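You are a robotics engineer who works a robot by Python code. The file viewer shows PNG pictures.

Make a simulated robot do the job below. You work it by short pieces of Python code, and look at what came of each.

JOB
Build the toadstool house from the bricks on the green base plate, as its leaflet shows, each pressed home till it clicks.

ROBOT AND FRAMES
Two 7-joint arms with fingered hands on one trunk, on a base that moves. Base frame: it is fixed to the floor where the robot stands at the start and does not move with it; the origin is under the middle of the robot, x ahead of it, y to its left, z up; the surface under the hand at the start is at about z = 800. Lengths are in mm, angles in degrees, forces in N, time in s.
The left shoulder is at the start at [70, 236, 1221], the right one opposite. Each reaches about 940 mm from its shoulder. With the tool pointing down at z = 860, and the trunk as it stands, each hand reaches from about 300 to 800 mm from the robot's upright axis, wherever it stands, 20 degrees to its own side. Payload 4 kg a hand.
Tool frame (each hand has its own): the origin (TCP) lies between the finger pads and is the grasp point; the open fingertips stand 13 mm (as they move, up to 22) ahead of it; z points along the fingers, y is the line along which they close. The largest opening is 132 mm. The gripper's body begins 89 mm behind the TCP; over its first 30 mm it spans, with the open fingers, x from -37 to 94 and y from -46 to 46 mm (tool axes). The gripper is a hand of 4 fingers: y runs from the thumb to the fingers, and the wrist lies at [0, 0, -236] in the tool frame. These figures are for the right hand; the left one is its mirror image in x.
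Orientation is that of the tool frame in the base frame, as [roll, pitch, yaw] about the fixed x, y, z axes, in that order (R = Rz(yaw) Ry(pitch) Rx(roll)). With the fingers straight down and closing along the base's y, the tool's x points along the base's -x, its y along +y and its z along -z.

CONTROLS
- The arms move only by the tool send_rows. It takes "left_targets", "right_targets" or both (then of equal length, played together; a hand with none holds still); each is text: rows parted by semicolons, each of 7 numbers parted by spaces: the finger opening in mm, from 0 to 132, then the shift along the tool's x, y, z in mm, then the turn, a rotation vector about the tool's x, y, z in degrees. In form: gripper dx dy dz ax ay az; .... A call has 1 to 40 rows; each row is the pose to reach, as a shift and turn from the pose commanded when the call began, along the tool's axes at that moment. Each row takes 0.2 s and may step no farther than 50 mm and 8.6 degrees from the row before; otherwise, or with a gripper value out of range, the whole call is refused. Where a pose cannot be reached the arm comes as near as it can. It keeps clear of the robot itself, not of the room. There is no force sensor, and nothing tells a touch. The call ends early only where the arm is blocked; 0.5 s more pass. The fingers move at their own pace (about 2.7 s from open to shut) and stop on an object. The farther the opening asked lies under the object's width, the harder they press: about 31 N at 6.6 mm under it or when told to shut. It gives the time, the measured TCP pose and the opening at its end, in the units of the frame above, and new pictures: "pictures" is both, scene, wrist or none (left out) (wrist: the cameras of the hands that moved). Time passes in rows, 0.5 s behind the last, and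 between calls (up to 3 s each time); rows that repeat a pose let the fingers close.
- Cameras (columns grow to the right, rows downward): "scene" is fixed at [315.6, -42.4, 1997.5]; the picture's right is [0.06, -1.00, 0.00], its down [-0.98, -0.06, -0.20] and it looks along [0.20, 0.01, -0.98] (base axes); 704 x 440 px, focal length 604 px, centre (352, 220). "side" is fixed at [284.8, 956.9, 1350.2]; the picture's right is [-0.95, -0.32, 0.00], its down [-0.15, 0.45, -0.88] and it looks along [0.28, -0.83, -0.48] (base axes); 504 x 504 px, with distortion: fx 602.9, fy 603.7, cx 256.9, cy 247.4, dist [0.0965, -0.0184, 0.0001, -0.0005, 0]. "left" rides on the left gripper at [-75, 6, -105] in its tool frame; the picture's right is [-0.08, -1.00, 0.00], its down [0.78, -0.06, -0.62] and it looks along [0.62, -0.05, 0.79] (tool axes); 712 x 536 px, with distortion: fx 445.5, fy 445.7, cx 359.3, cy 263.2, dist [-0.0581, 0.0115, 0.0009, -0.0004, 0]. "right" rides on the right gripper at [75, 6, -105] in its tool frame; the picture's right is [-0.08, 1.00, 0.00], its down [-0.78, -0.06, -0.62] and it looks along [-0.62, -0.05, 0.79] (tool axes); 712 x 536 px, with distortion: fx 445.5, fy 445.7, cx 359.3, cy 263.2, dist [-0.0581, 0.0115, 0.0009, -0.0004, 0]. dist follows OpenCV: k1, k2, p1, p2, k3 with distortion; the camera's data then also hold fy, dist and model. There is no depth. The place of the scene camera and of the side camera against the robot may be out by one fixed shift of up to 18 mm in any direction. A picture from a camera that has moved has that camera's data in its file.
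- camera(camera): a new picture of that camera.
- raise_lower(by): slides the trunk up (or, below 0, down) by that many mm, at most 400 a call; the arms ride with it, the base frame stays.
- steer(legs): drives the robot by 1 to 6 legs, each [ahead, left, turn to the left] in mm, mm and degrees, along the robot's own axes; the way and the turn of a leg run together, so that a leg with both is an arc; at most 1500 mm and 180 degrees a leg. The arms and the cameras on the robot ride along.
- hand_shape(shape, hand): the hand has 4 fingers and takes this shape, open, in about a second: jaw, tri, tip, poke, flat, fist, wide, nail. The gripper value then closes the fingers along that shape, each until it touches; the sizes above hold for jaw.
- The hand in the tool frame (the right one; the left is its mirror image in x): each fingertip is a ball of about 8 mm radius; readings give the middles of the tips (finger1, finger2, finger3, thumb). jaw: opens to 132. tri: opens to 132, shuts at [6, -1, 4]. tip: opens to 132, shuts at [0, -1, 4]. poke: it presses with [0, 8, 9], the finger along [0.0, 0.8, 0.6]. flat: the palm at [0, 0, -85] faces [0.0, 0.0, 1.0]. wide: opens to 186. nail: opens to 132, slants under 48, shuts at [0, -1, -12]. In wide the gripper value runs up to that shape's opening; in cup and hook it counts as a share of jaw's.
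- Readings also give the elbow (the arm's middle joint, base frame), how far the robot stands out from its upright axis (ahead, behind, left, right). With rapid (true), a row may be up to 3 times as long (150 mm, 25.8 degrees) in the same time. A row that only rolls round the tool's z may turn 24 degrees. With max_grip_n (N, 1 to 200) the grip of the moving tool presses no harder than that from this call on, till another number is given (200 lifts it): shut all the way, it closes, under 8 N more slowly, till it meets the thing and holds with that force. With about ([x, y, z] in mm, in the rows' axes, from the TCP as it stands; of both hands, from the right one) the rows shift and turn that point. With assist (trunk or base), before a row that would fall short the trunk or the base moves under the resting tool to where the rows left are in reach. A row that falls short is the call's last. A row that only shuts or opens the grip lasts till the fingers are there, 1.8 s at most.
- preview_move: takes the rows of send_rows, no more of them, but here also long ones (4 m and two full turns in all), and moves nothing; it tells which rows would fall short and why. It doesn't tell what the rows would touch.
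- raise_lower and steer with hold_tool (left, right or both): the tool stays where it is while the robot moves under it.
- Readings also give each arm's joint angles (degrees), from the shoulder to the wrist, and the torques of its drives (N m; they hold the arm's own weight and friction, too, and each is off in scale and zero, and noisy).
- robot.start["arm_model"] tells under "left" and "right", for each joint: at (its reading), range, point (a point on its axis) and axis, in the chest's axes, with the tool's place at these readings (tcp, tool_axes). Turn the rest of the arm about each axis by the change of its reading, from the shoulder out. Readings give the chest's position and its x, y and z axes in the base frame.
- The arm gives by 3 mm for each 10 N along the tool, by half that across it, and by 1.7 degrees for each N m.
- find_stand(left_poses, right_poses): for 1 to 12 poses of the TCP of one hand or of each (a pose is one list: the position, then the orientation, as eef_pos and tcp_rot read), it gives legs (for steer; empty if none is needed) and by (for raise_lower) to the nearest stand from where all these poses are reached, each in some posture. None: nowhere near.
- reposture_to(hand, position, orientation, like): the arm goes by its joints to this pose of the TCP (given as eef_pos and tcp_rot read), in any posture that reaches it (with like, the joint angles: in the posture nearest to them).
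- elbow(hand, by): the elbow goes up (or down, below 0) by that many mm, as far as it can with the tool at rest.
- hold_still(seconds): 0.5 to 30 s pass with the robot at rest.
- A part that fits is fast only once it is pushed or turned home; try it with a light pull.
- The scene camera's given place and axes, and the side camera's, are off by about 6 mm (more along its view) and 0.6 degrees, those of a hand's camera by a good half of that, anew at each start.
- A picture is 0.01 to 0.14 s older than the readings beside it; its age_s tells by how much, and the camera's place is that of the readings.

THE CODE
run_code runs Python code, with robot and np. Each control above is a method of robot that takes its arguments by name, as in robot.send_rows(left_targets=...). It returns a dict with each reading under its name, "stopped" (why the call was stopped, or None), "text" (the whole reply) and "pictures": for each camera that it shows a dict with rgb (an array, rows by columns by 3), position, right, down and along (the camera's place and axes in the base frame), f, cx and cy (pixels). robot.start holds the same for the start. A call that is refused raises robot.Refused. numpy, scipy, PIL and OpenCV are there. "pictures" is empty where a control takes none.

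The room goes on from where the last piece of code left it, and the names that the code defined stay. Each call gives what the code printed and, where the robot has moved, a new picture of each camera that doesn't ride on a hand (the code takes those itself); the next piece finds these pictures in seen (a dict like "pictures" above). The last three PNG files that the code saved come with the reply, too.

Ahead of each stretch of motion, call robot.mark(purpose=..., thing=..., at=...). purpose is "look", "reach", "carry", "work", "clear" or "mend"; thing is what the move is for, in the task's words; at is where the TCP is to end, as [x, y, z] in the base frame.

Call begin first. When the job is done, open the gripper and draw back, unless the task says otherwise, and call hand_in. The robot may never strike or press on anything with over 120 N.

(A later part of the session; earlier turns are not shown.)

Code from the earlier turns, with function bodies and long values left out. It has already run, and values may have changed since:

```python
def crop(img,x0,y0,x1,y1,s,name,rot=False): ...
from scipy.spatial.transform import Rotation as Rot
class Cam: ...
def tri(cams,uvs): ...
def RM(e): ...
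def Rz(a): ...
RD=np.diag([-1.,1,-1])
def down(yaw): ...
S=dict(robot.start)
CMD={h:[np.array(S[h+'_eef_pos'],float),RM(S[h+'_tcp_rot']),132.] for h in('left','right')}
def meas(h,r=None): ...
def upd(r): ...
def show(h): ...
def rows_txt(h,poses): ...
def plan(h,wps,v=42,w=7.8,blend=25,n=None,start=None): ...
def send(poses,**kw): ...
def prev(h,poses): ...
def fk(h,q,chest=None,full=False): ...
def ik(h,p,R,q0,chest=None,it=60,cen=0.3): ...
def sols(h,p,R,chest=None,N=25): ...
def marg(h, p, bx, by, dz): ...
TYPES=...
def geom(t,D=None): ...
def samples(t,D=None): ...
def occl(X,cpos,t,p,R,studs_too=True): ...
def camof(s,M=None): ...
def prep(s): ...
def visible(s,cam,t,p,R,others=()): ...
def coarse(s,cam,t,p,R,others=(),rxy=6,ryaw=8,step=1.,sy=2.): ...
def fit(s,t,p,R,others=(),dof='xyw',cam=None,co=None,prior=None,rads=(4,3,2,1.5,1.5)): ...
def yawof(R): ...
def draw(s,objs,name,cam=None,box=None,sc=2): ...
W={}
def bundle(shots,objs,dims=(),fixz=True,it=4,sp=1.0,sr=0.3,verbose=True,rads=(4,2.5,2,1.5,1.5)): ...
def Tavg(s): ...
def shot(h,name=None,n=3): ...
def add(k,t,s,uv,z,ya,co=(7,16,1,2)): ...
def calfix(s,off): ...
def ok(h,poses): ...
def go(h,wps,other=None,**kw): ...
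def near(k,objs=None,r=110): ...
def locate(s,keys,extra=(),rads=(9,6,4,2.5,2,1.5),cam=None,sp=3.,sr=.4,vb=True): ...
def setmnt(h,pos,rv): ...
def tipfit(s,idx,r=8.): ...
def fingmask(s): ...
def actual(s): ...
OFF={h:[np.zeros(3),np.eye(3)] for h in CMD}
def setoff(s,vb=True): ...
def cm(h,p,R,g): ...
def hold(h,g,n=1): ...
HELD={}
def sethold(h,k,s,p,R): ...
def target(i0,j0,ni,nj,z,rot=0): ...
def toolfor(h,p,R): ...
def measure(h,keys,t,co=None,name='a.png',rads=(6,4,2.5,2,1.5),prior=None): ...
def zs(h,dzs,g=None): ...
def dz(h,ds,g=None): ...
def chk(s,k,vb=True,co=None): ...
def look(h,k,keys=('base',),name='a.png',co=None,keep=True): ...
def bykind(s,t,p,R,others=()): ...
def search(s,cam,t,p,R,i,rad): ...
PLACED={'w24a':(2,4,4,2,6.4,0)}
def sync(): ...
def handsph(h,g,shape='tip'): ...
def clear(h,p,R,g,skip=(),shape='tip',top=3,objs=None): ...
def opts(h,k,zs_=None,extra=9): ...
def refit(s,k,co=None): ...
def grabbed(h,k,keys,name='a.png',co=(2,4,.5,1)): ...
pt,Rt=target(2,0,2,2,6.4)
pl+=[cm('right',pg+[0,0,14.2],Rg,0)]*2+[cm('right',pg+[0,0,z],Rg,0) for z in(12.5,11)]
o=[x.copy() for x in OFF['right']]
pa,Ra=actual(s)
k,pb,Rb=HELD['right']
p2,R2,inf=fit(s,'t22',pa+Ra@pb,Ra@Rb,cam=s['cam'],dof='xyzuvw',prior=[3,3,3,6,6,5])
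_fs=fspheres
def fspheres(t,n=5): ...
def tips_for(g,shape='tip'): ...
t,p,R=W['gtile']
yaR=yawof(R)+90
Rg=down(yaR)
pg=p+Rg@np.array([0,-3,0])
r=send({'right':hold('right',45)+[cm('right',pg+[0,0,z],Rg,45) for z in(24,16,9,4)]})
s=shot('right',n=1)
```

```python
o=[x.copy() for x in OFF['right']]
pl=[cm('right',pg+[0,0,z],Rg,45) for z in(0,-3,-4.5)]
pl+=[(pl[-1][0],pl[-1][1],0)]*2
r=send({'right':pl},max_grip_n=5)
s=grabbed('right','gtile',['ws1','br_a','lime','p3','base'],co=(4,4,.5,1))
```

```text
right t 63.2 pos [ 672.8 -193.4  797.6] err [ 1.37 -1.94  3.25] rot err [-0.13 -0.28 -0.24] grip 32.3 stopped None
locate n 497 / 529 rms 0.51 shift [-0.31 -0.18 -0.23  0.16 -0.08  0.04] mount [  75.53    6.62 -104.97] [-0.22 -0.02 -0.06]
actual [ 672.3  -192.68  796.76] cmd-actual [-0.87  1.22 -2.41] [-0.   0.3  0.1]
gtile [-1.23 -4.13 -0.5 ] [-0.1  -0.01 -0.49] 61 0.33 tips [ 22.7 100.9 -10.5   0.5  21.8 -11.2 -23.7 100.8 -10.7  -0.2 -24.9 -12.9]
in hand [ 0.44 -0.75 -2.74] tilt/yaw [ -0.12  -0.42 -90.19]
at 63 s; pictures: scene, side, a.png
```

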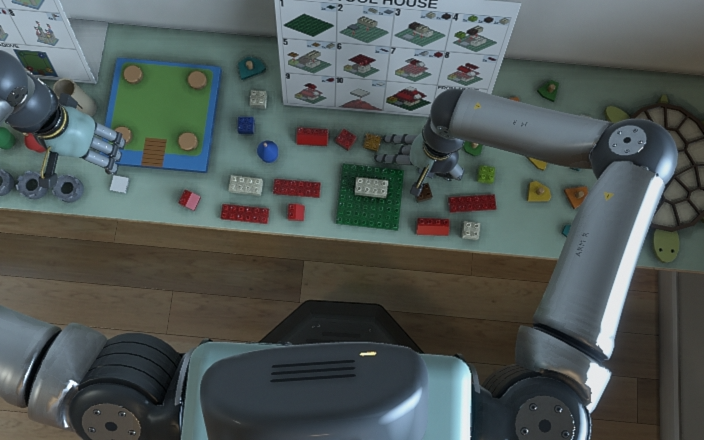

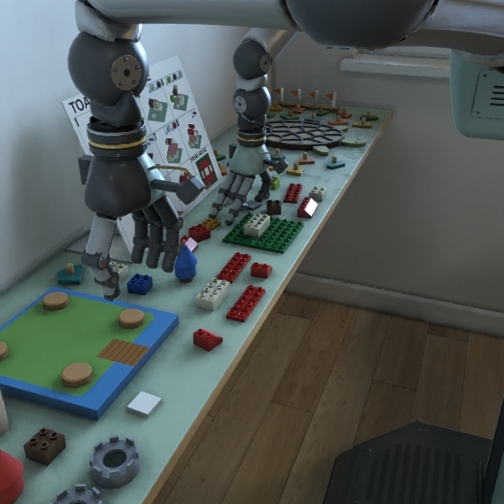

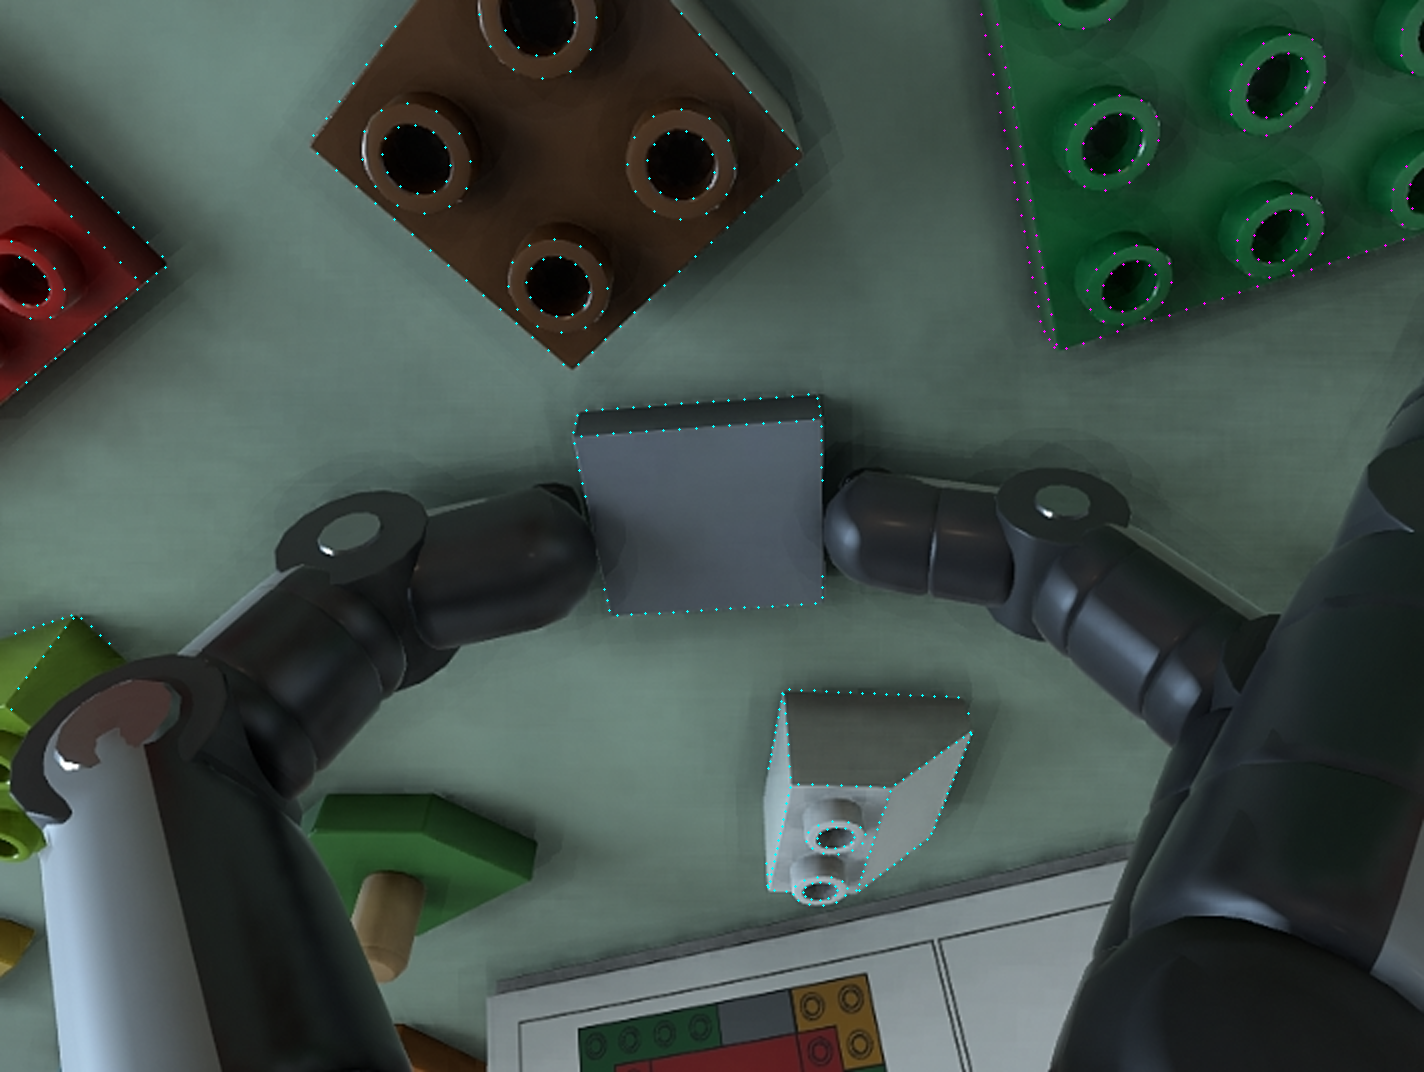

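```python
OFF['right']=o
robot.mark(purpose='carry',thing='grey 2x2 tile',at=[float(pt[0]),float(pt[1]),808])
r=send({'right':dz('right',[0,4,12])})
s=shot('right',n=1); locate(s,['ws1','br_a','lime','p3','base']); setoff(s); pa,Ra=actual(s)
k,pb,Rb=HELD['right']
p2,R2,inf=fit(s,'t22',pa+Ra@pb,Ra@Rb,cam=s['cam'],dof='xyzuvw',prior=[3,3,3,6,6,5]); print(p2,inf['n'],inf['rms'],s['tips'].ravel()); sethold('right',k,s,p2,R2)
draw(s,[['t22',p2,R2]],'a.png',cam=s['cam'])
```

```text
right t 64.3 pos [ 672.3 -190.7  808.4] err [0.87 0.76 2.05] rot err [-0.09 -0.19 -0.14] grip 24.4 stopped None
locate n 565 / 608 rms 0.49 shift [-1.04 -1.93 -0.26  0.13 -0.05  0.  ] mount [  75.63    4.74 -104.95] [-0.19 -0.   -0.02]
actual [ 670.92 -192.74  807.85] cmd-actual [ 0.51  1.28 -1.49] [-0.07  0.26  0.05]
[ 672.75 -194.37  808.98] 29 0.62 [ 23.4  92.1  -2.7   0.2  18.7 -10.5 -22.6  93.1  -3.7   0.4 -23.2 -12.7]
in hand [-2.28 -0.91 -1.13] tilt/yaw [  4.57   3.62 -88.58]
at 64 s; pictures: scene, side, a.png
```

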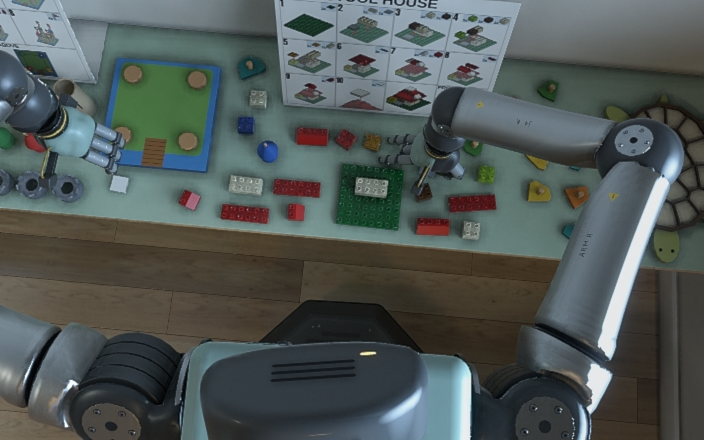

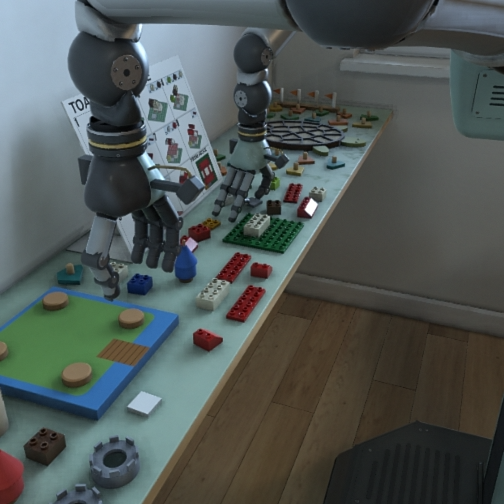

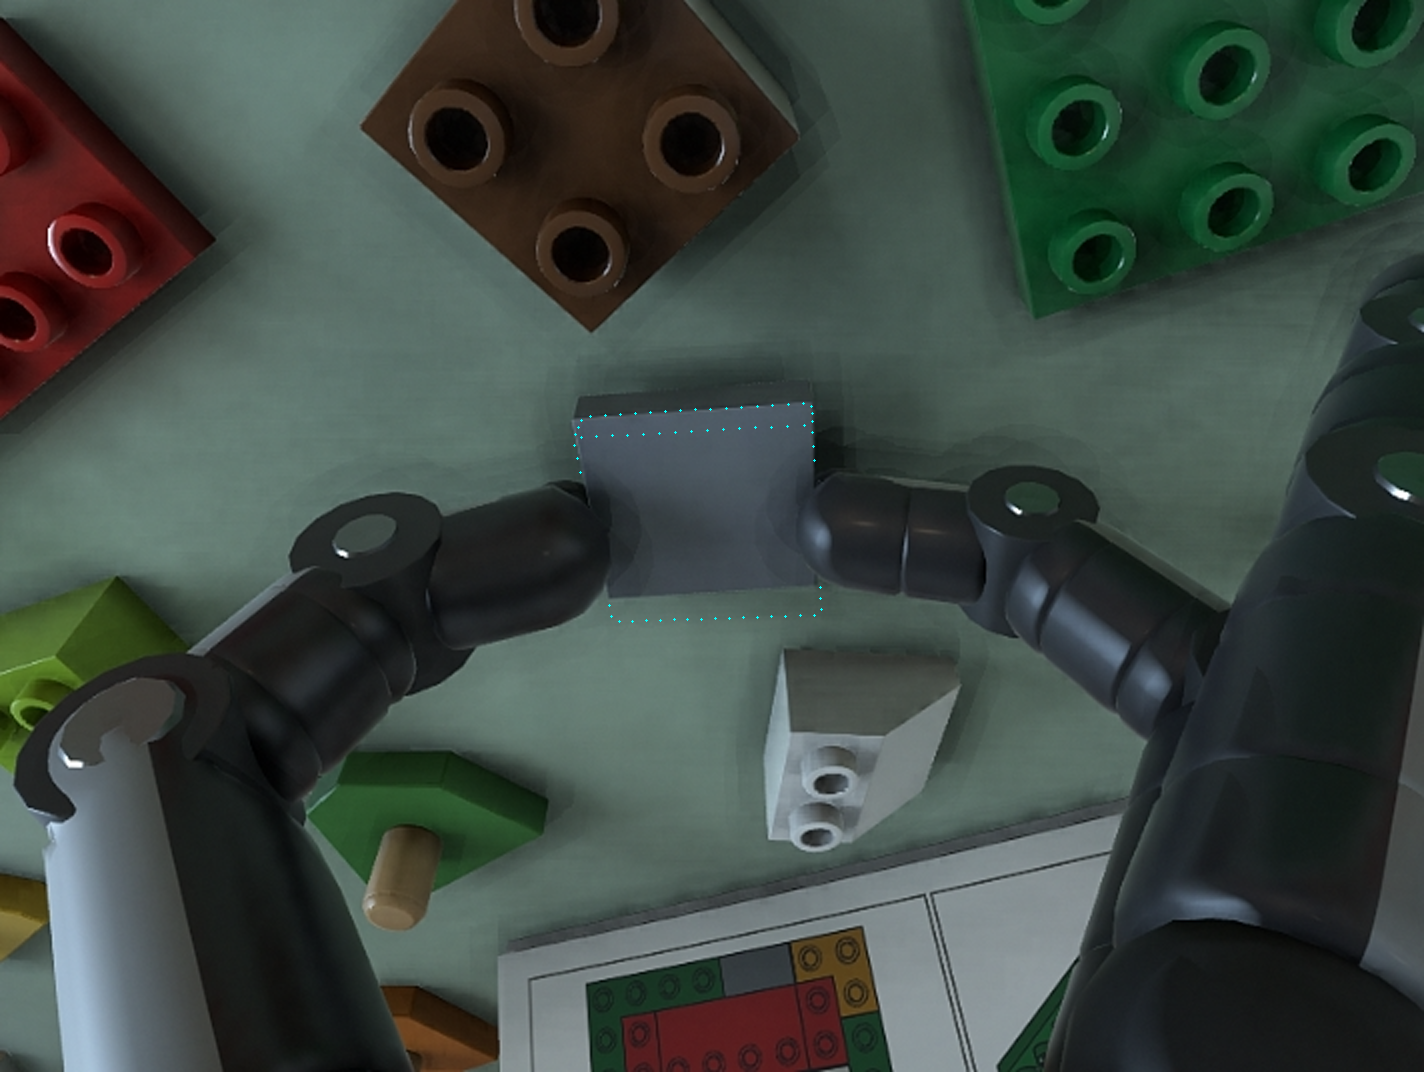

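```python
def fit6(s,t,p,R,others=(),zs_=(-4,-2,0,2),prior=[3,3,3,6,6,5],rxy=2):
    best=None; prep(s)
    for z in zs_:
        p1,R1=coarse(s,s['cam'],t,p+[0,0,z],R,others,rxy,3,.5,1)
        p2,R2,inf=fit(s,t,p1,R1,others=others,cam=s['cam'],dof='xyzuvw',prior=prior)
        if inf['n']==0: continue
        e=((s['cam'].proj(samples(t)[0][inf['i']]@R2.T+p2)-inf['uv'])*inf['nn']).sum(1); sc_=(inf['w']*np.exp(-(e/.6)**2)).sum()
        if best is None or sc_>best[0]: best=(sc_,p2,R2,inf)
    return best[1:]
p2,R2,inf=fit6(s,'t22',pa+Ra@pb,Ra@Rb); print(p2,inf['n'],inf['rms']); sethold('right',k,s,p2,R2)
s2=shot('right',n=2); locate(s2,['ws1','br_a','lime','p3','base']); print(S['clock'],s2['tips'].ravel(),s2['g'])
p2,R2,inf=fit6(s2,'t22',p2,R2,zs_=(-1,0)); print(p2,inf['n'],inf['rms']); sethold('right',k,s2,p2,R2)
draw(s2,[['t22',p2,R2]],'a.png',cam=s2['cam'],box=(220,160,500,340),sc=5)
```

```text
[ 670.41 -194.    806.04] 52 0.32
in hand [ 0.05 -1.38  1.8 ] tilt/yaw [  0.99  -0.02 -89.63]
locate n 570 / 608 rms 0.49 shift [-1.04 -1.92 -0.25  0.13 -0.05  0.  ] mount [  75.63    4.74 -104.96] [-0.19 -0.   -0.02]
64.3 [ 23.4  92.1  -2.7   0.2  18.7 -10.5 -22.6  93.1  -3.7   0.4 -23.2 -12.7] 24.4
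[ 670.5  -194.02  805.92] 52 0.33
in hand [-0.03 -1.37  1.91] tilt/yaw [  1.07   0.01 -89.61]
at 64 s; pictures: a.png
```

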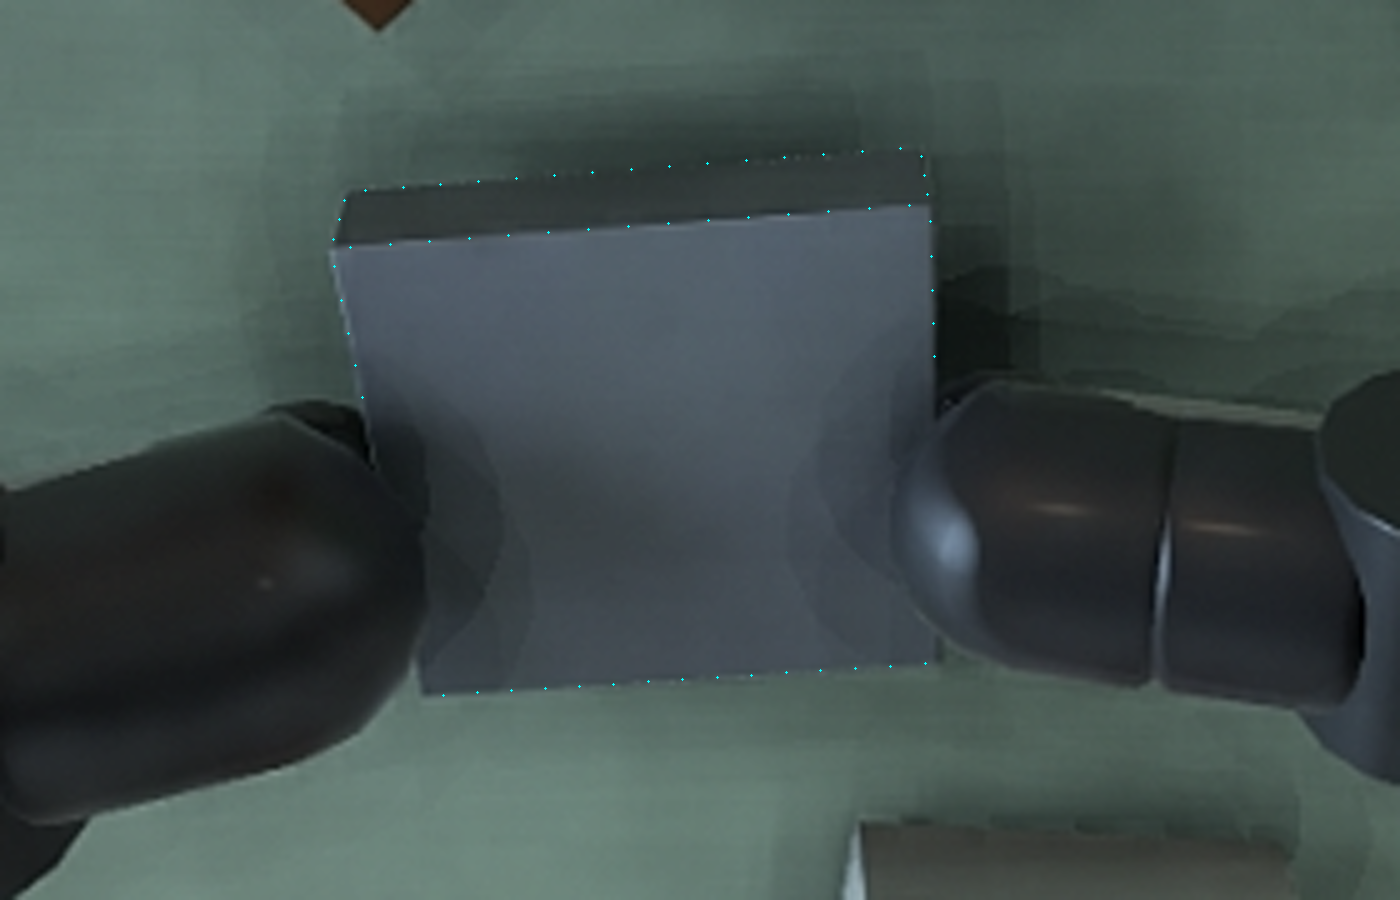

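```python
W.pop('gtile')
pt,Rt=target(2,0,2,2,6.4)
def nearest_sym(h,Rt,yaw_tool,n=4):
    best=None
    for a in np.arange(n)*360/n:
        R2=Rt@Rz(a); Rh=toolfor(h,pt,R2)[1]; e=abs((yawof(Rh@RD)-yaw_tool+180)%360-180)
        if best is None or e<best[0]: best=(e,R2,a)
    return best[1]
Rt=nearest_sym('right',Rt,-3)
ph,Rh=toolfor('right',pt+[0,0,11],Rt); print(ph,Rot.from_matrix(Rh@RD).as_rotvec(degrees=True))
print(clear('right',ph-[0,0,7],Rh,26,skip=['base'],shape='nail'))
p0,R0,g=CMD['right']
r=go('right',[(p0+[0,0,42],R0,g),cm('right',[ph[0],ph[1],848],Rh,g),cm('right',ph,Rh,g)],v=26,blend=18)
def measure(h,keys,t,name='a.png',zs_=(-2,0,2),prior=[3,3,3,6,6,5],rads=(6,4,2.5,2,1.5)):
    s=shot(h); k,pb,Rb=HELD[h]; pa,Ra=s['T']; hb=[t,pa+Ra@pb,Ra@Rb]
    locate(s,keys,extra=[hb],rads=rads); setoff(s); pa,Ra=actual(s)
    p2,R2,inf=fit6(s,t,pa+Ra@pb,Ra@Rb,others=[W[q] for q in keys if q!='base'],zs_=zs_,prior=prior)
    print('fit',inf['n'],'/',inf.get('N'),inf['rms']); sethold(h,k,s,p2,R2)
    _,pB,RB=W['base']; print('REL target',RB.T@(p2-pt),'rot',RB.T@Rot.from_matrix(R2@Rt.T).as_rotvec(degrees=True),'tips',s['tips'][[1,3]].ravel())
    if name: draw(s,[W[q] for q in keys]+[[t,p2,R2]],name,cam=s['cam'])
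    return s,p2,R2
s,p2,R2=measure('right',['base','w24a'],'t22')
```

```text
[557.12 -57.04 819.31] [ 0.02  1.07 -3.34]
[(8.8, 'p1', 'f3'), (10.0, 'rs2a', 'f1'), (38.0, 'w24a', 'th')]
right t 66.9 pos [558.2 -57.2 817.8] err [ 0.57 -1.43 -0.02] rot err [-0.11 -0.12 -0.21] grip 23.7 stopped None
locate n 1064 / 1180 rms 0.46 shift [ 0.13 -0.14  0.73  0.05  0.08  0.07] mount [  75.18    6.77 -105.93] [-0.1   0.08 -0.09]
actual [558.   -56.77 818.46] cmd-actual [-0.37  1.   -0.64] [ 0.09 -0.03  0.11]
fit 60 / 60 0.3
in hand [-0.08 -1.98  1.99] tilt/yaw [  1.04  -0.67 -90.75]
REL target [ 0.29  0.9  10.08] rot [-0.32 -0.87 -1.19] tips [  0.2  18.7 -10.5   0.  -22.4 -12.5]
at 67 s; pictures: scene, side, a.png
```

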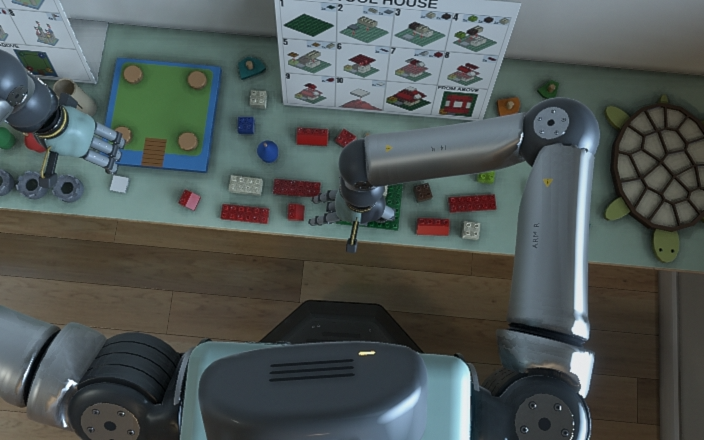

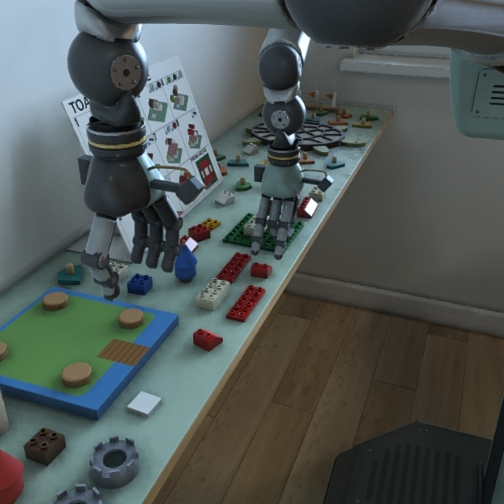

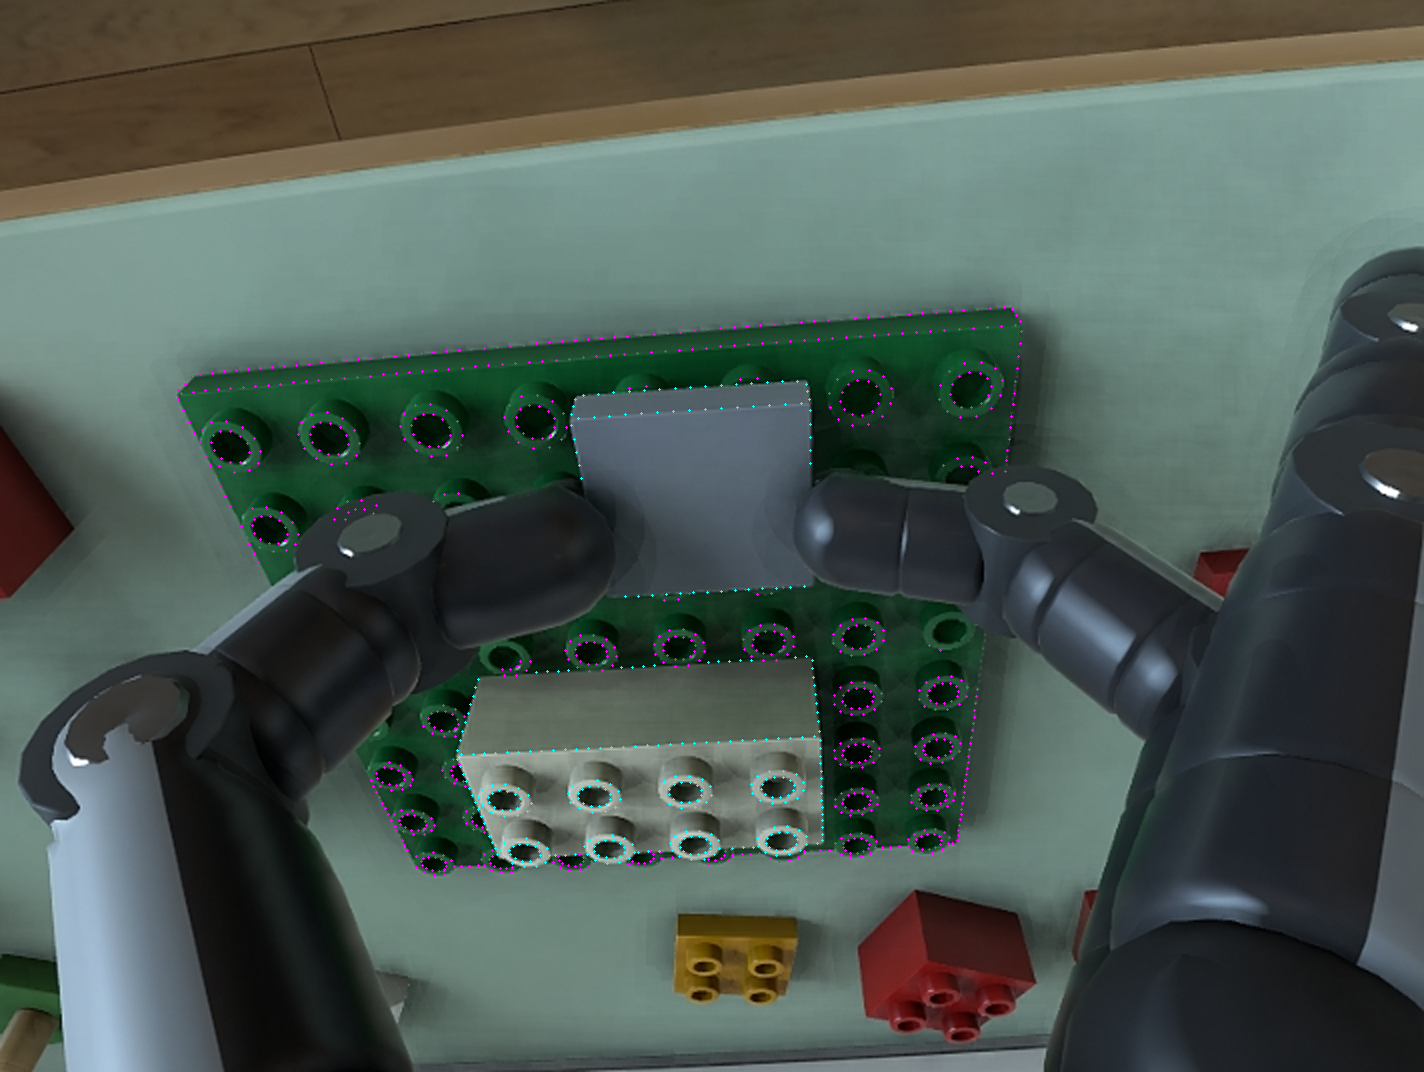

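```python
robot.mark(purpose='work',thing='press grey 2x2 tile home',at=[float(v) for v in toolfor('right',pt,Rt)[0]])
r=send({'right':zs('right',[7,5,3,1])})
off0=[x.copy() for x in OFF['right']]
s,p2,R2=measure('right',['base','w24a'],'t22')
```

```text
right t 67.9 pos [558.2 -56.6 810.8] err [ 1.5  -1.14  2.02] rot err [-0.27  0.   -0.21] grip 24.1 stopped None
locate n 1086 / 1198 rms 0.46 shift [ 0.68 -0.72  0.11  0.15  0.1   0.03] mount [  74.59    6.21 -105.33] [-0.2   0.1  -0.05]
actual [557.6  -56.79 810.79] cmd-actual [-0.9   1.34 -2.01] [ 0.13 -0.11  0.07]
fit 60 / 60 0.22
in hand [ 0.11 -1.79  1.41] tilt/yaw [  0.68  -0.61 -90.85]
REL target [0.13 0.37 2.96] rot [-0.45  0.01 -0.06] tips [  0.2  18.7 -10.5  -0.2 -23.  -12.9]
at 68 s; pictures: scene, side, a.png
```

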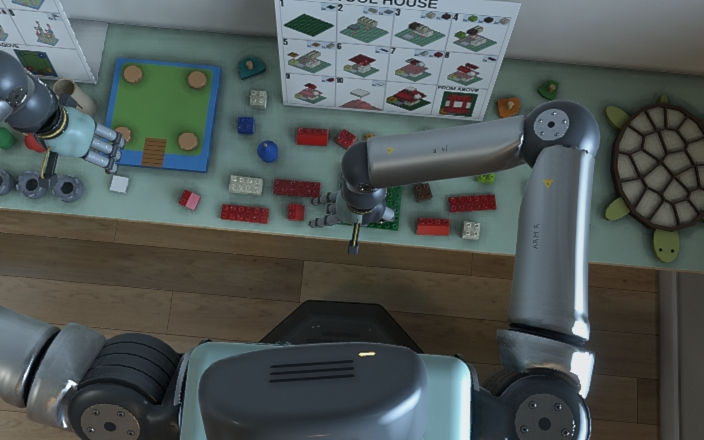

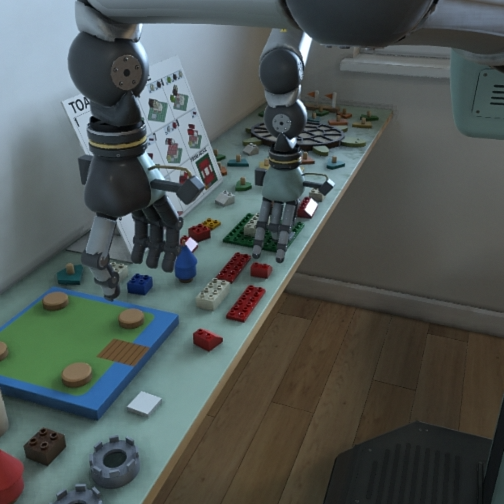

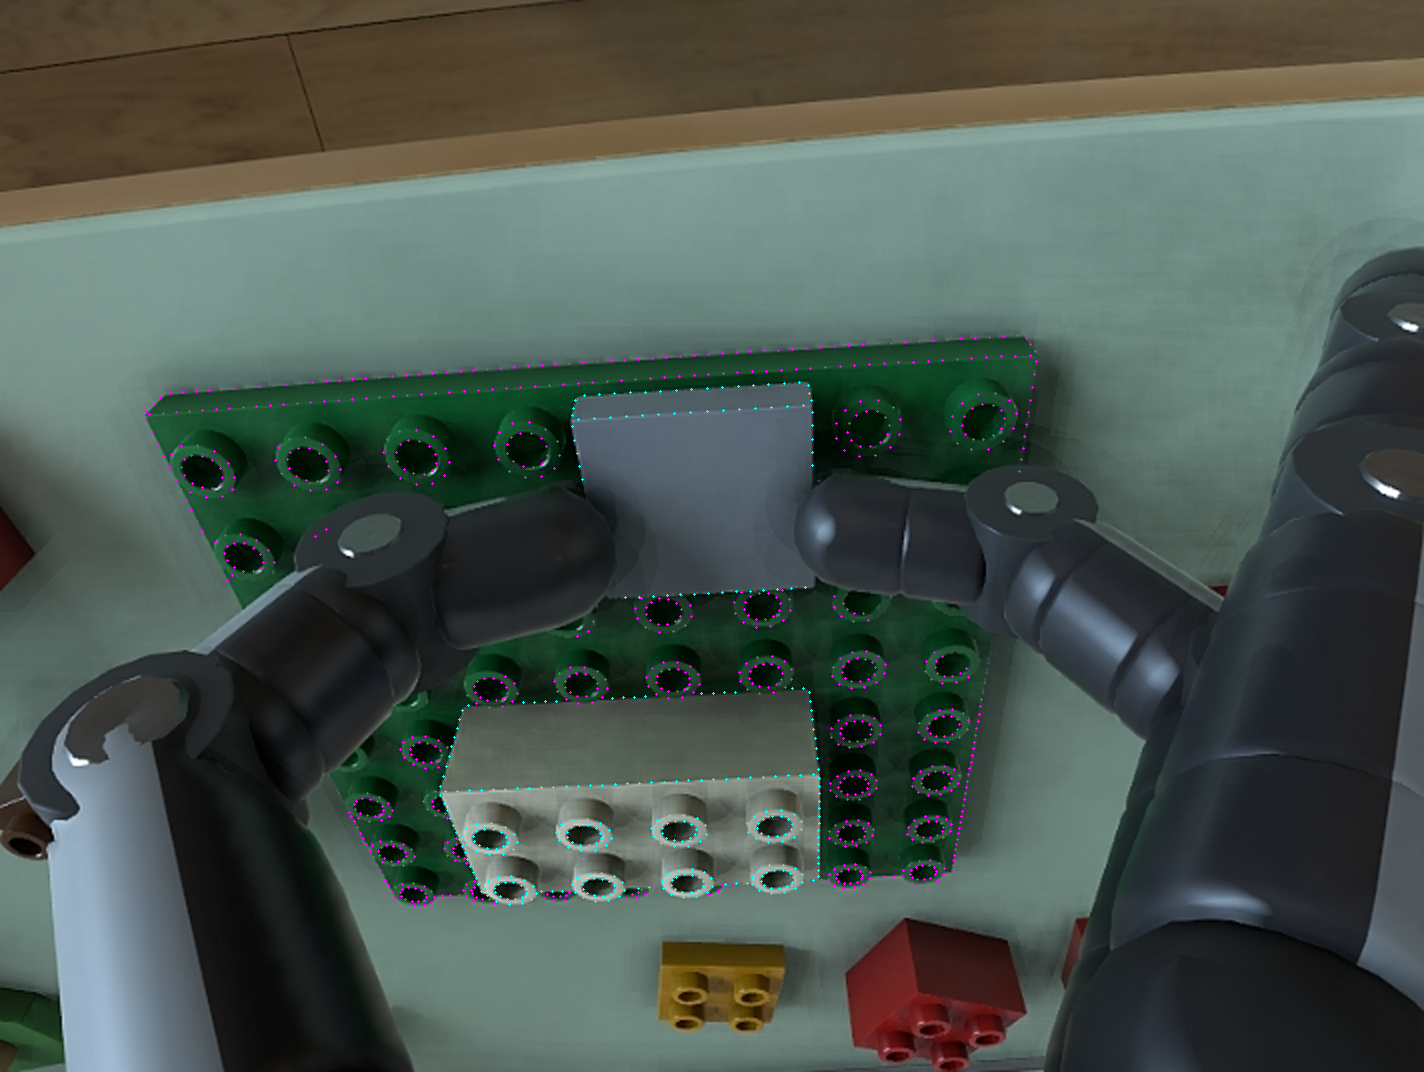

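```python
OFF['right']=[x.copy() for x in off0]
r=send({'right':dz('right',[-3,-6,-9])})
s,p2,R2=measure('right',['base','w24a'],'t22',zs_=(-2,0,2,4)); print('force',(off0[0][2]-OFF['right'][0][2])/.3)
```

```text
right t 68.7 pos [556.8 -55.5 806.4] err [ 0.1  -0.04  6.62] rot err [-0.28 -0.1  -0.21] grip 26.7 stopped None
locate n 1092 / 1177 rms 0.44 shift [ 1.07 -1.24 -0.24  0.11  0.16  0.03] mount [  74.17    5.7  -104.99] [-0.15  0.17 -0.05]
actual [557.57 -56.89 806.03] cmd-actual [-0.87  1.43 -6.25] [ 0.2  -0.07  0.1 ]
fit 63 / 63 0.25
in hand [ 0.04 -1.56  0.01] tilt/yaw [  1.38  -0.74 -90.58]
REL target [ 0.01  0.43 -0.4 ] rot [ 0.3  -0.18  0.18] tips [  0.1  19.3 -11.9  -0.9 -23.1 -14. ]
force 18.724215126738954
at 69 s; pictures: scene, side, a.png
```

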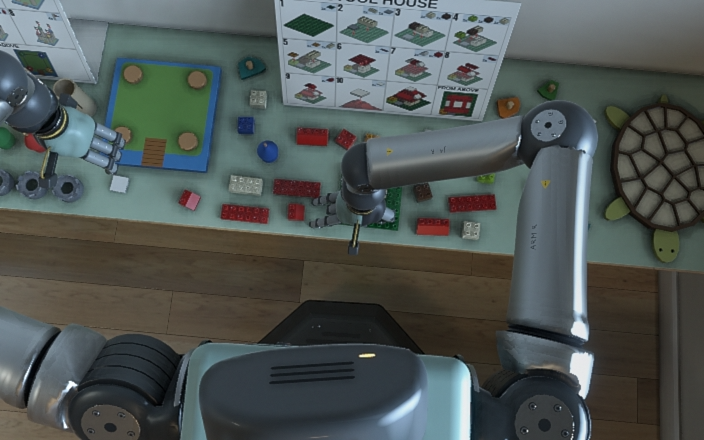

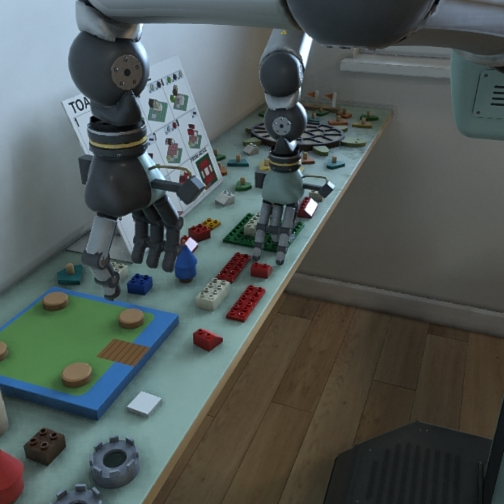

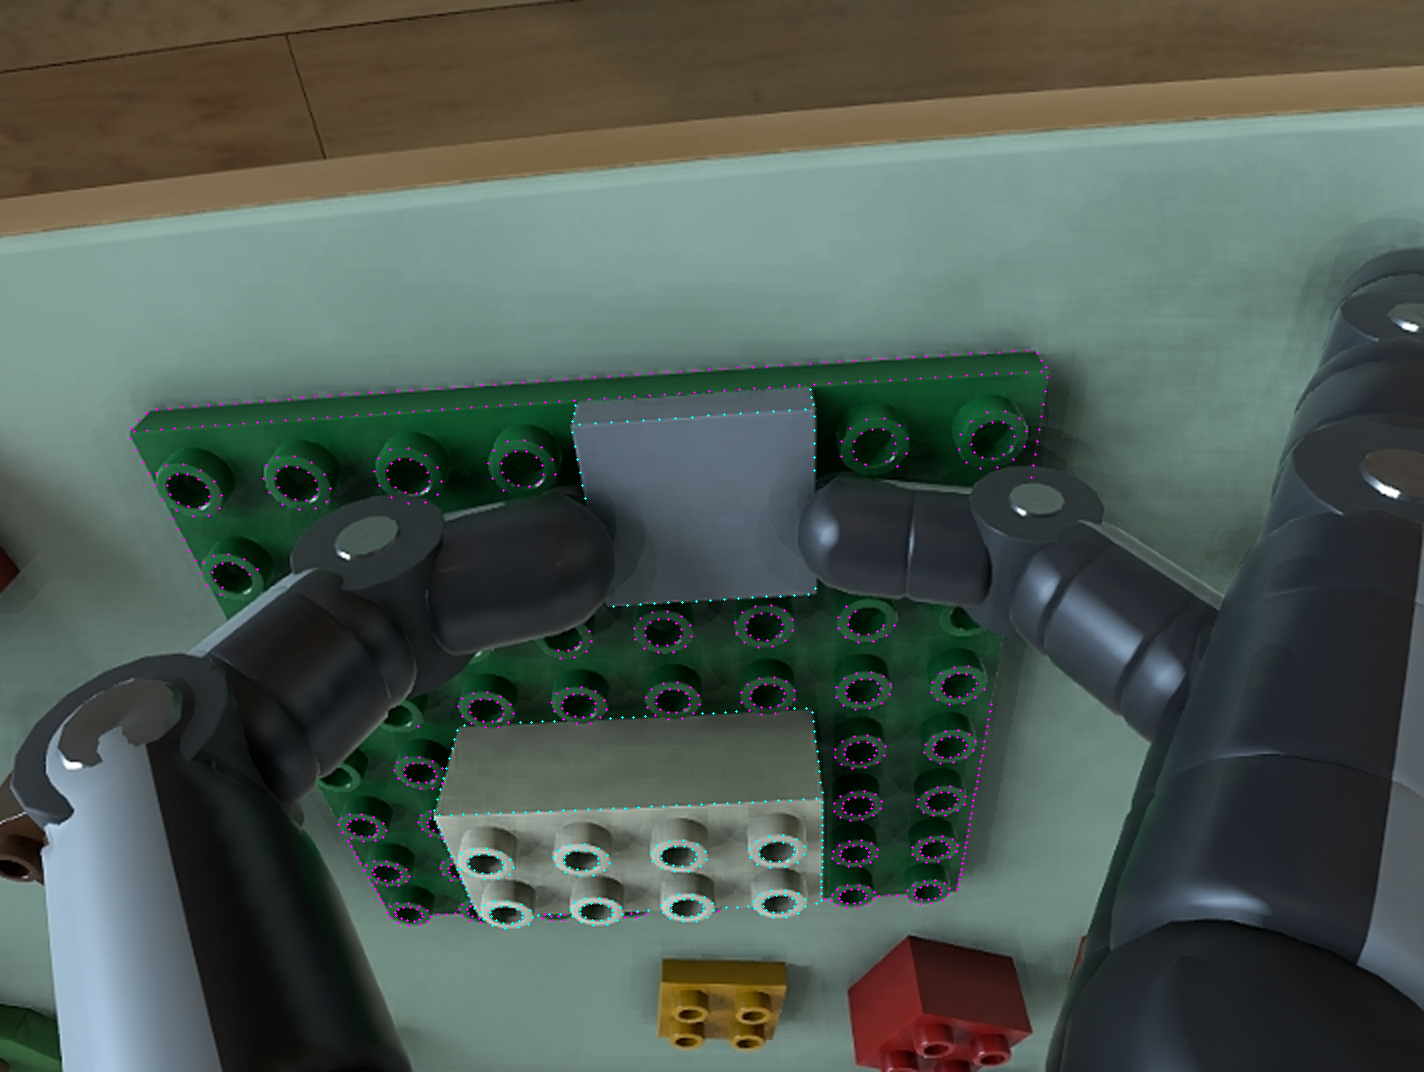

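```python
W['gtile']=['t22',pt.copy(),Rt.copy()]; PLACED['gtile']=(2,0,2,2,6.4,0); sync()
def tips_for(g,shape='tip'):
    a=g/2+8.3
    if shape=='jaw': return [np.array([x,a,5.]) for x in(23,0,-23)]+[np.array([0,-a-.5,4.])]
    z=-11.5 if shape=='nail' else 5.
    return [np.array([23,92,-3.]),np.array([0,a,z]),np.array([-23,92,-3.]),np.array([0,-a-1.3,min(z,4.)]),np.array([23,103,-12.]),np.array([-23,103,-12.])]
def handsph(h,g,shape='tip'):
    o=[];lab=[]
    for j,t in enumerate(tips_for(g,shape)):
        q=fspheres(t,5); o+=q; lab+=[['f1','f2','f3','th','f1','f3'][j]]*len(q)
    sg=1 if h=='right' else -1
    for X,r_ in(((78*sg,6,-108),20),((50*sg,6,-112),15),((0,0,-110),45),((0,0,-170),48),((0,0,-236),50)): o.append((np.array(X,float),r_)); lab.append('body')
    return np.array([x[0] for x in o]),np.array([x[1] for x in o]),lab
def opts(h,k,shape='tip',z=None,extra=9,skip=()):
    t,p,R=W[k]; nx,ny=TYPES[t][:2]; thin=TYPES[t][2]=='h'
    if z is None: z=(-3 if thin else 13.5) if shape=='nail' else 21.5
    for a in(0,90,180,270):
        ya=(yawof(R)+a+100)%360-100; g=(ny if a%180==0 else nx)*16+extra
        if TYPES[t][4] and a%180==0: continue
        off=R@np.array([0,4.,0]) if TYPES[t][4] else 0
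        print(k,h,shape,'rel',a,'yaw %.0f'%ya,clear(h,p+off+[0,0,z],down(ya),g,skip=[k,*skip],shape=shape))
def popts(h,a,shape,z,skip=(),g=40,objs=None):
    p,R=target(*a)
    for ya in(-93,-3,87,177): print('place',a,shape,ya,clear(h,p+[0,0,z],down(ya),g,skip=['base',*skip],shape=shape,objs=objs))
for k in('w22a','br_a','lime'):
    for sh in('nail','tip'): opts('right',k,sh)
popts('right',(4,2,2,2,6.4),'nail',13,skip=['w22a']); popts('right',(2,2,2,2,6.4),'nail',13,skip=['br_a'])
```

```text
w22a right nail rel 0 yaw -94 [(-1.3, 'lime', 'f3'), (8.1, 'p3', 'f3'), (36.7, 'rs4b', 'th')]
w22a right nail rel 90 yaw -4 [(1.7, 'rs4b', 'f1'), (17.2, 'br_a', 'f3'), (32.2, 'p3', 'f2')]
w22a right nail rel 180 yaw 86 [(10.2, 'p3', 'th'), (38.0, 'rs4b', 'f2'), (45.5, 'lime', 'th')]
w22a right nail rel 270 yaw 176 [(1.9, 'rs4b', 'th'), (30.4, 'p3', 'th'), (47.2, 'puz', 'f1')]
w22a right tip rel 0 yaw -94 [(4.0, 'lime', 'f3'), (8.5, 'p3', 'f2'), (37.0, 'rs4b', 'th')]
w22a right tip rel 90 yaw -4 [(3.2, 'rs4b', 'f2'), (20.3, 'br_a', 'f3'), (29.1, 'p3', 'f2')]
w22a right tip rel 180 yaw 86 [(7.2, 'p3', 'th'), (37.6, 'rs4b', 'f2'), (53.1, 'lime', 'th')]
w22a right tip rel 270 yaw 176 [(2.3, 'rs4b', 'th'), (28.2, 'p3', 'th'), (49.6, 'puz', 'f1')]
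br_a right nail rel 0 yaw -71 [(4.0, 'ws1', 'f3'), (5.6, 'rs4b', 'th'), (21.6, 'base', 'f1')]
br_a right nail rel 90 yaw 19 [(-10.1, 'w24a', 'f3'), (-2.2, 'base', 'f3'), (14.4, 'gtile', 'f1')]
br_a right nail rel 180 yaw 109 [(-3.5, 'rs4b', 'f1'), (21.1, 'w22a', 'f1'), (25.8, 'base', 'th')]
br_a right nail rel 270 yaw 199 [(4.3, 'p3', 'f3'), (11.1, 'base', 'th'), (14.8, 'lime', 'f3')]
br_a right tip rel 0 yaw -71 [(5.2, 'ws1', 'f3'), (11.5, 'rs4b', 'th'), (24.7, 'base', 'f2')]
br_a right tip rel 90 yaw 19 [(-8.0, 'w24a', 'f3'), (5.8, 'base', 'f3'), (19.8, 'gtile', 'f1')]
br_a right tip rel 180 yaw 109 [(2.8, 'rs4b', 'f1'), (23.5, 'base', 'th'), (23.8, 'w22a', 'f1')]
br_a right tip rel 270 yaw 199 [(8.7, 'base', 'th'), (9.5, 'p3', 'f3'), (18.2, 'lime', 'f3')]
lime right nail rel 0 yaw -94 [(0.9, 'puz', 'f1'), (1.0, 'knob', 'f1'), (10.2, 'p3', 'th')]
lime right nail rel 90 yaw -4 [(11.7, 'br_a', 'f1'), (15.3, 'ws1', 'f3'), (24.9, 'puz', 'f2')]
lime right nail rel 180 yaw 86 [(-1.2, 'w22a', 'f3'), (7.0, 'p3', 'f3'), (9.4, 'puz', 'th')]
lime right nail rel 270 yaw 176 [(-7.5, 'knob', 'f3'), (-4.5, 'puz', 'f3'), (-3.4, 'puz', 'f1')]
lime right tip rel 0 yaw -94 [(6.5, 'puz', 'f1'), (7.0, 'knob', 'f1'), (7.5, 'p3', 'th')]
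lime right tip rel 90 yaw -4 [(15.5, 'br_a', 'f1'), (18.6, 'ws1', 'f3'), (22.8, 'puz', 'f2')]
lime right tip rel 180 yaw 86 [(3.9, 'w22a', 'f3'), (7.1, 'puz', 'th'), (8.8, 'p3', 'f2')]
lime right tip rel 270 yaw 176 [(-6.4, 'knob', 'f3'), (3.5, 'puz', 'f3'), (3.9, 'puz', 'f1')]
place (4, 2, 2, 2, 6.4) nail -93 [(-3.5, 'w24a', 'f2'), (14.7, 'gtile', 'th'), (18.5, 'yel', 'f1')]
place (4, 2, 2, 2, 6.4) nail -3 [(9.1, 'w24a', 'f2'), (16.4, 'gtile', 'f2'), (20.8, 'p1', 'f3')]
place (4, 2, 2, 2, 6.4) nail 87 [(-4.6, 'w24a', 'th'), (16.4, 'gtile', 'f2'), (60.1, 'rs4b', 'f1')]
place (4, 2, 2, 2, 6.4) nail 177 [(-8.0, 'rs4b', 'f3'), (-5.4, 'br_a', 'f1'), (7.4, 'w24a', 'th')]
place (2, 2, 2, 2, 6.4) nail -93 [(-3.5, 'w24a', 'f2'), (8.5, 'gtile', 'th'), (13.9, 'r22', 'f1')]
place (2, 2, 2, 2, 6.4) nail -3 [(3.7, 'p1', 'f3'), (7.4, 'w24a', 'th'), (17.7, 'rs2a', 'f1')]
place (2, 2, 2, 2, 6.4) nail 87 [(-4.6, 'w24a', 'th'), (10.2, 'gtile', 'f2'), (63.2, 'r22', 'th')]
place (2, 2, 2, 2, 6.4) nail 177 [(9.1, 'w24a', 'f2'), (9.6, 'rs4b', 'f3'), (18.3, 'gtile', 'th')]
at 69 s; pictures: none, as the robot has not moved
```

```python
def release(h,g,dneutral,up=(6,)):
    p,R,g0=CMD[h]
    pl=[(p+[0,0,dneutral*.6],R,g0),(p+[0,0,dneutral],R,g0),(p+[0,0,dneutral],R,g)]+[(p+[0,0,dneutral+u],R,g) for u in up]
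    return pl
def goafter(h,pre,wps,other=None,delay=0,**kw):
    pk={k:kw.pop(k) for k in('v','w','blend','n') if k in kw}
    pl=pre+plan(h,wps,start=pre[-1] if pre else None,**pk); d={h:pl}
    if other:
        o='left' if h=='right' else 'right'; q=plan(o,other); d[o]=hold(o,CMD[o][2],delay)+q
    for k in d: ok(k,d[k])
    return send(d,**kw)
def pathclear(h,pl,shape,skip=(),held=None):
    w=(99,)
    for p,R,g in pl:
        c=clear(h,p-OFF[h][0],OFF[h][1].T@R,max(g,26),skip=skip,shape=shape,top=1)[0]
        if c<w: w=c+(p.round(),)
    print('path clearance',w)
dn=off0[0][2]-OFF['right'][0][2]; OFF['right']=[x.copy() for x in off0]
t,p,R=W['w22a']; Rg=down(yawof(R)+90); pg=p+Rg@np.array([1.5,.8,0])
robot.mark(purpose='clear',thing='grey 2x2 tile',at=[557,-57,825])
pre=release('right',41,dn+.5,up=(5,))
r=send({'right':pre})
robot.mark(purpose='reach',thing='white 2x2 brick',at=[float(pg[0]),float(pg[1]),813.7])
p0,R0,_=CMD['right']
wps=[(np.r_[p0[:2],850],R0,41),cm('right',[pg[0],pg[1],850],Rg,41),cm('right',[pg[0],pg[1],836],Rg,41)]
pathclear('right',plan('right',wps,blend=20),'nail',skip=['gtile','base'])
r=go('right',wps,blend=20)
def survey(h,k,keys,co=(3,4,.5,1),name='a.png'):
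    s=shot(h); locate(s,keys); setoff(s); refit(s,k,co=co); print(s['tips'].ravel())
    if name: draw(s,[W[q] for q in set(list(keys)+[k])],name,cam=s['cam'])
    return s
s=survey('right','w22a',['w22a','rs4b','p3','br_a','lime'])
```

```text
right t 71.0 pos [557.3 -55.7 811.4] err [ 0.6  -0.24  0.51] rot err [-0.27  0.   -0.11] grip 45.0 stopped None
path clearance (12.5, 'rs4b', 'f3', array([ 543., -281.,  835.]))
right t 73.5 pos [ 543.6 -282.8  836.9] err [ 0.45 -1.72  1.54] rot err [-0.11 -0.27  0.11] grip 40.5 stopped None
locate n 436 / 959 rms 0.72 shift [ 0.22 -0.51  0.17  0.15  0.12  0.07] mount [  75.05    6.4  -105.37] [-0.19  0.13 -0.09]
actual [ 543.35 -282.31  836.37] cmd-actual [-0.2   1.23 -1.01] [-0.04  0.06 -0.2 ]
w22a moved [-0.07  0.8   0.  ] 3.89 62 0.71
[ 23.1 102.7 -12.7   0.2  29.1 -10.2 -23.7 102.7 -12.7   0.4 -31.6 -11.2]
at 74 s; pictures: scene, side, a.png
```

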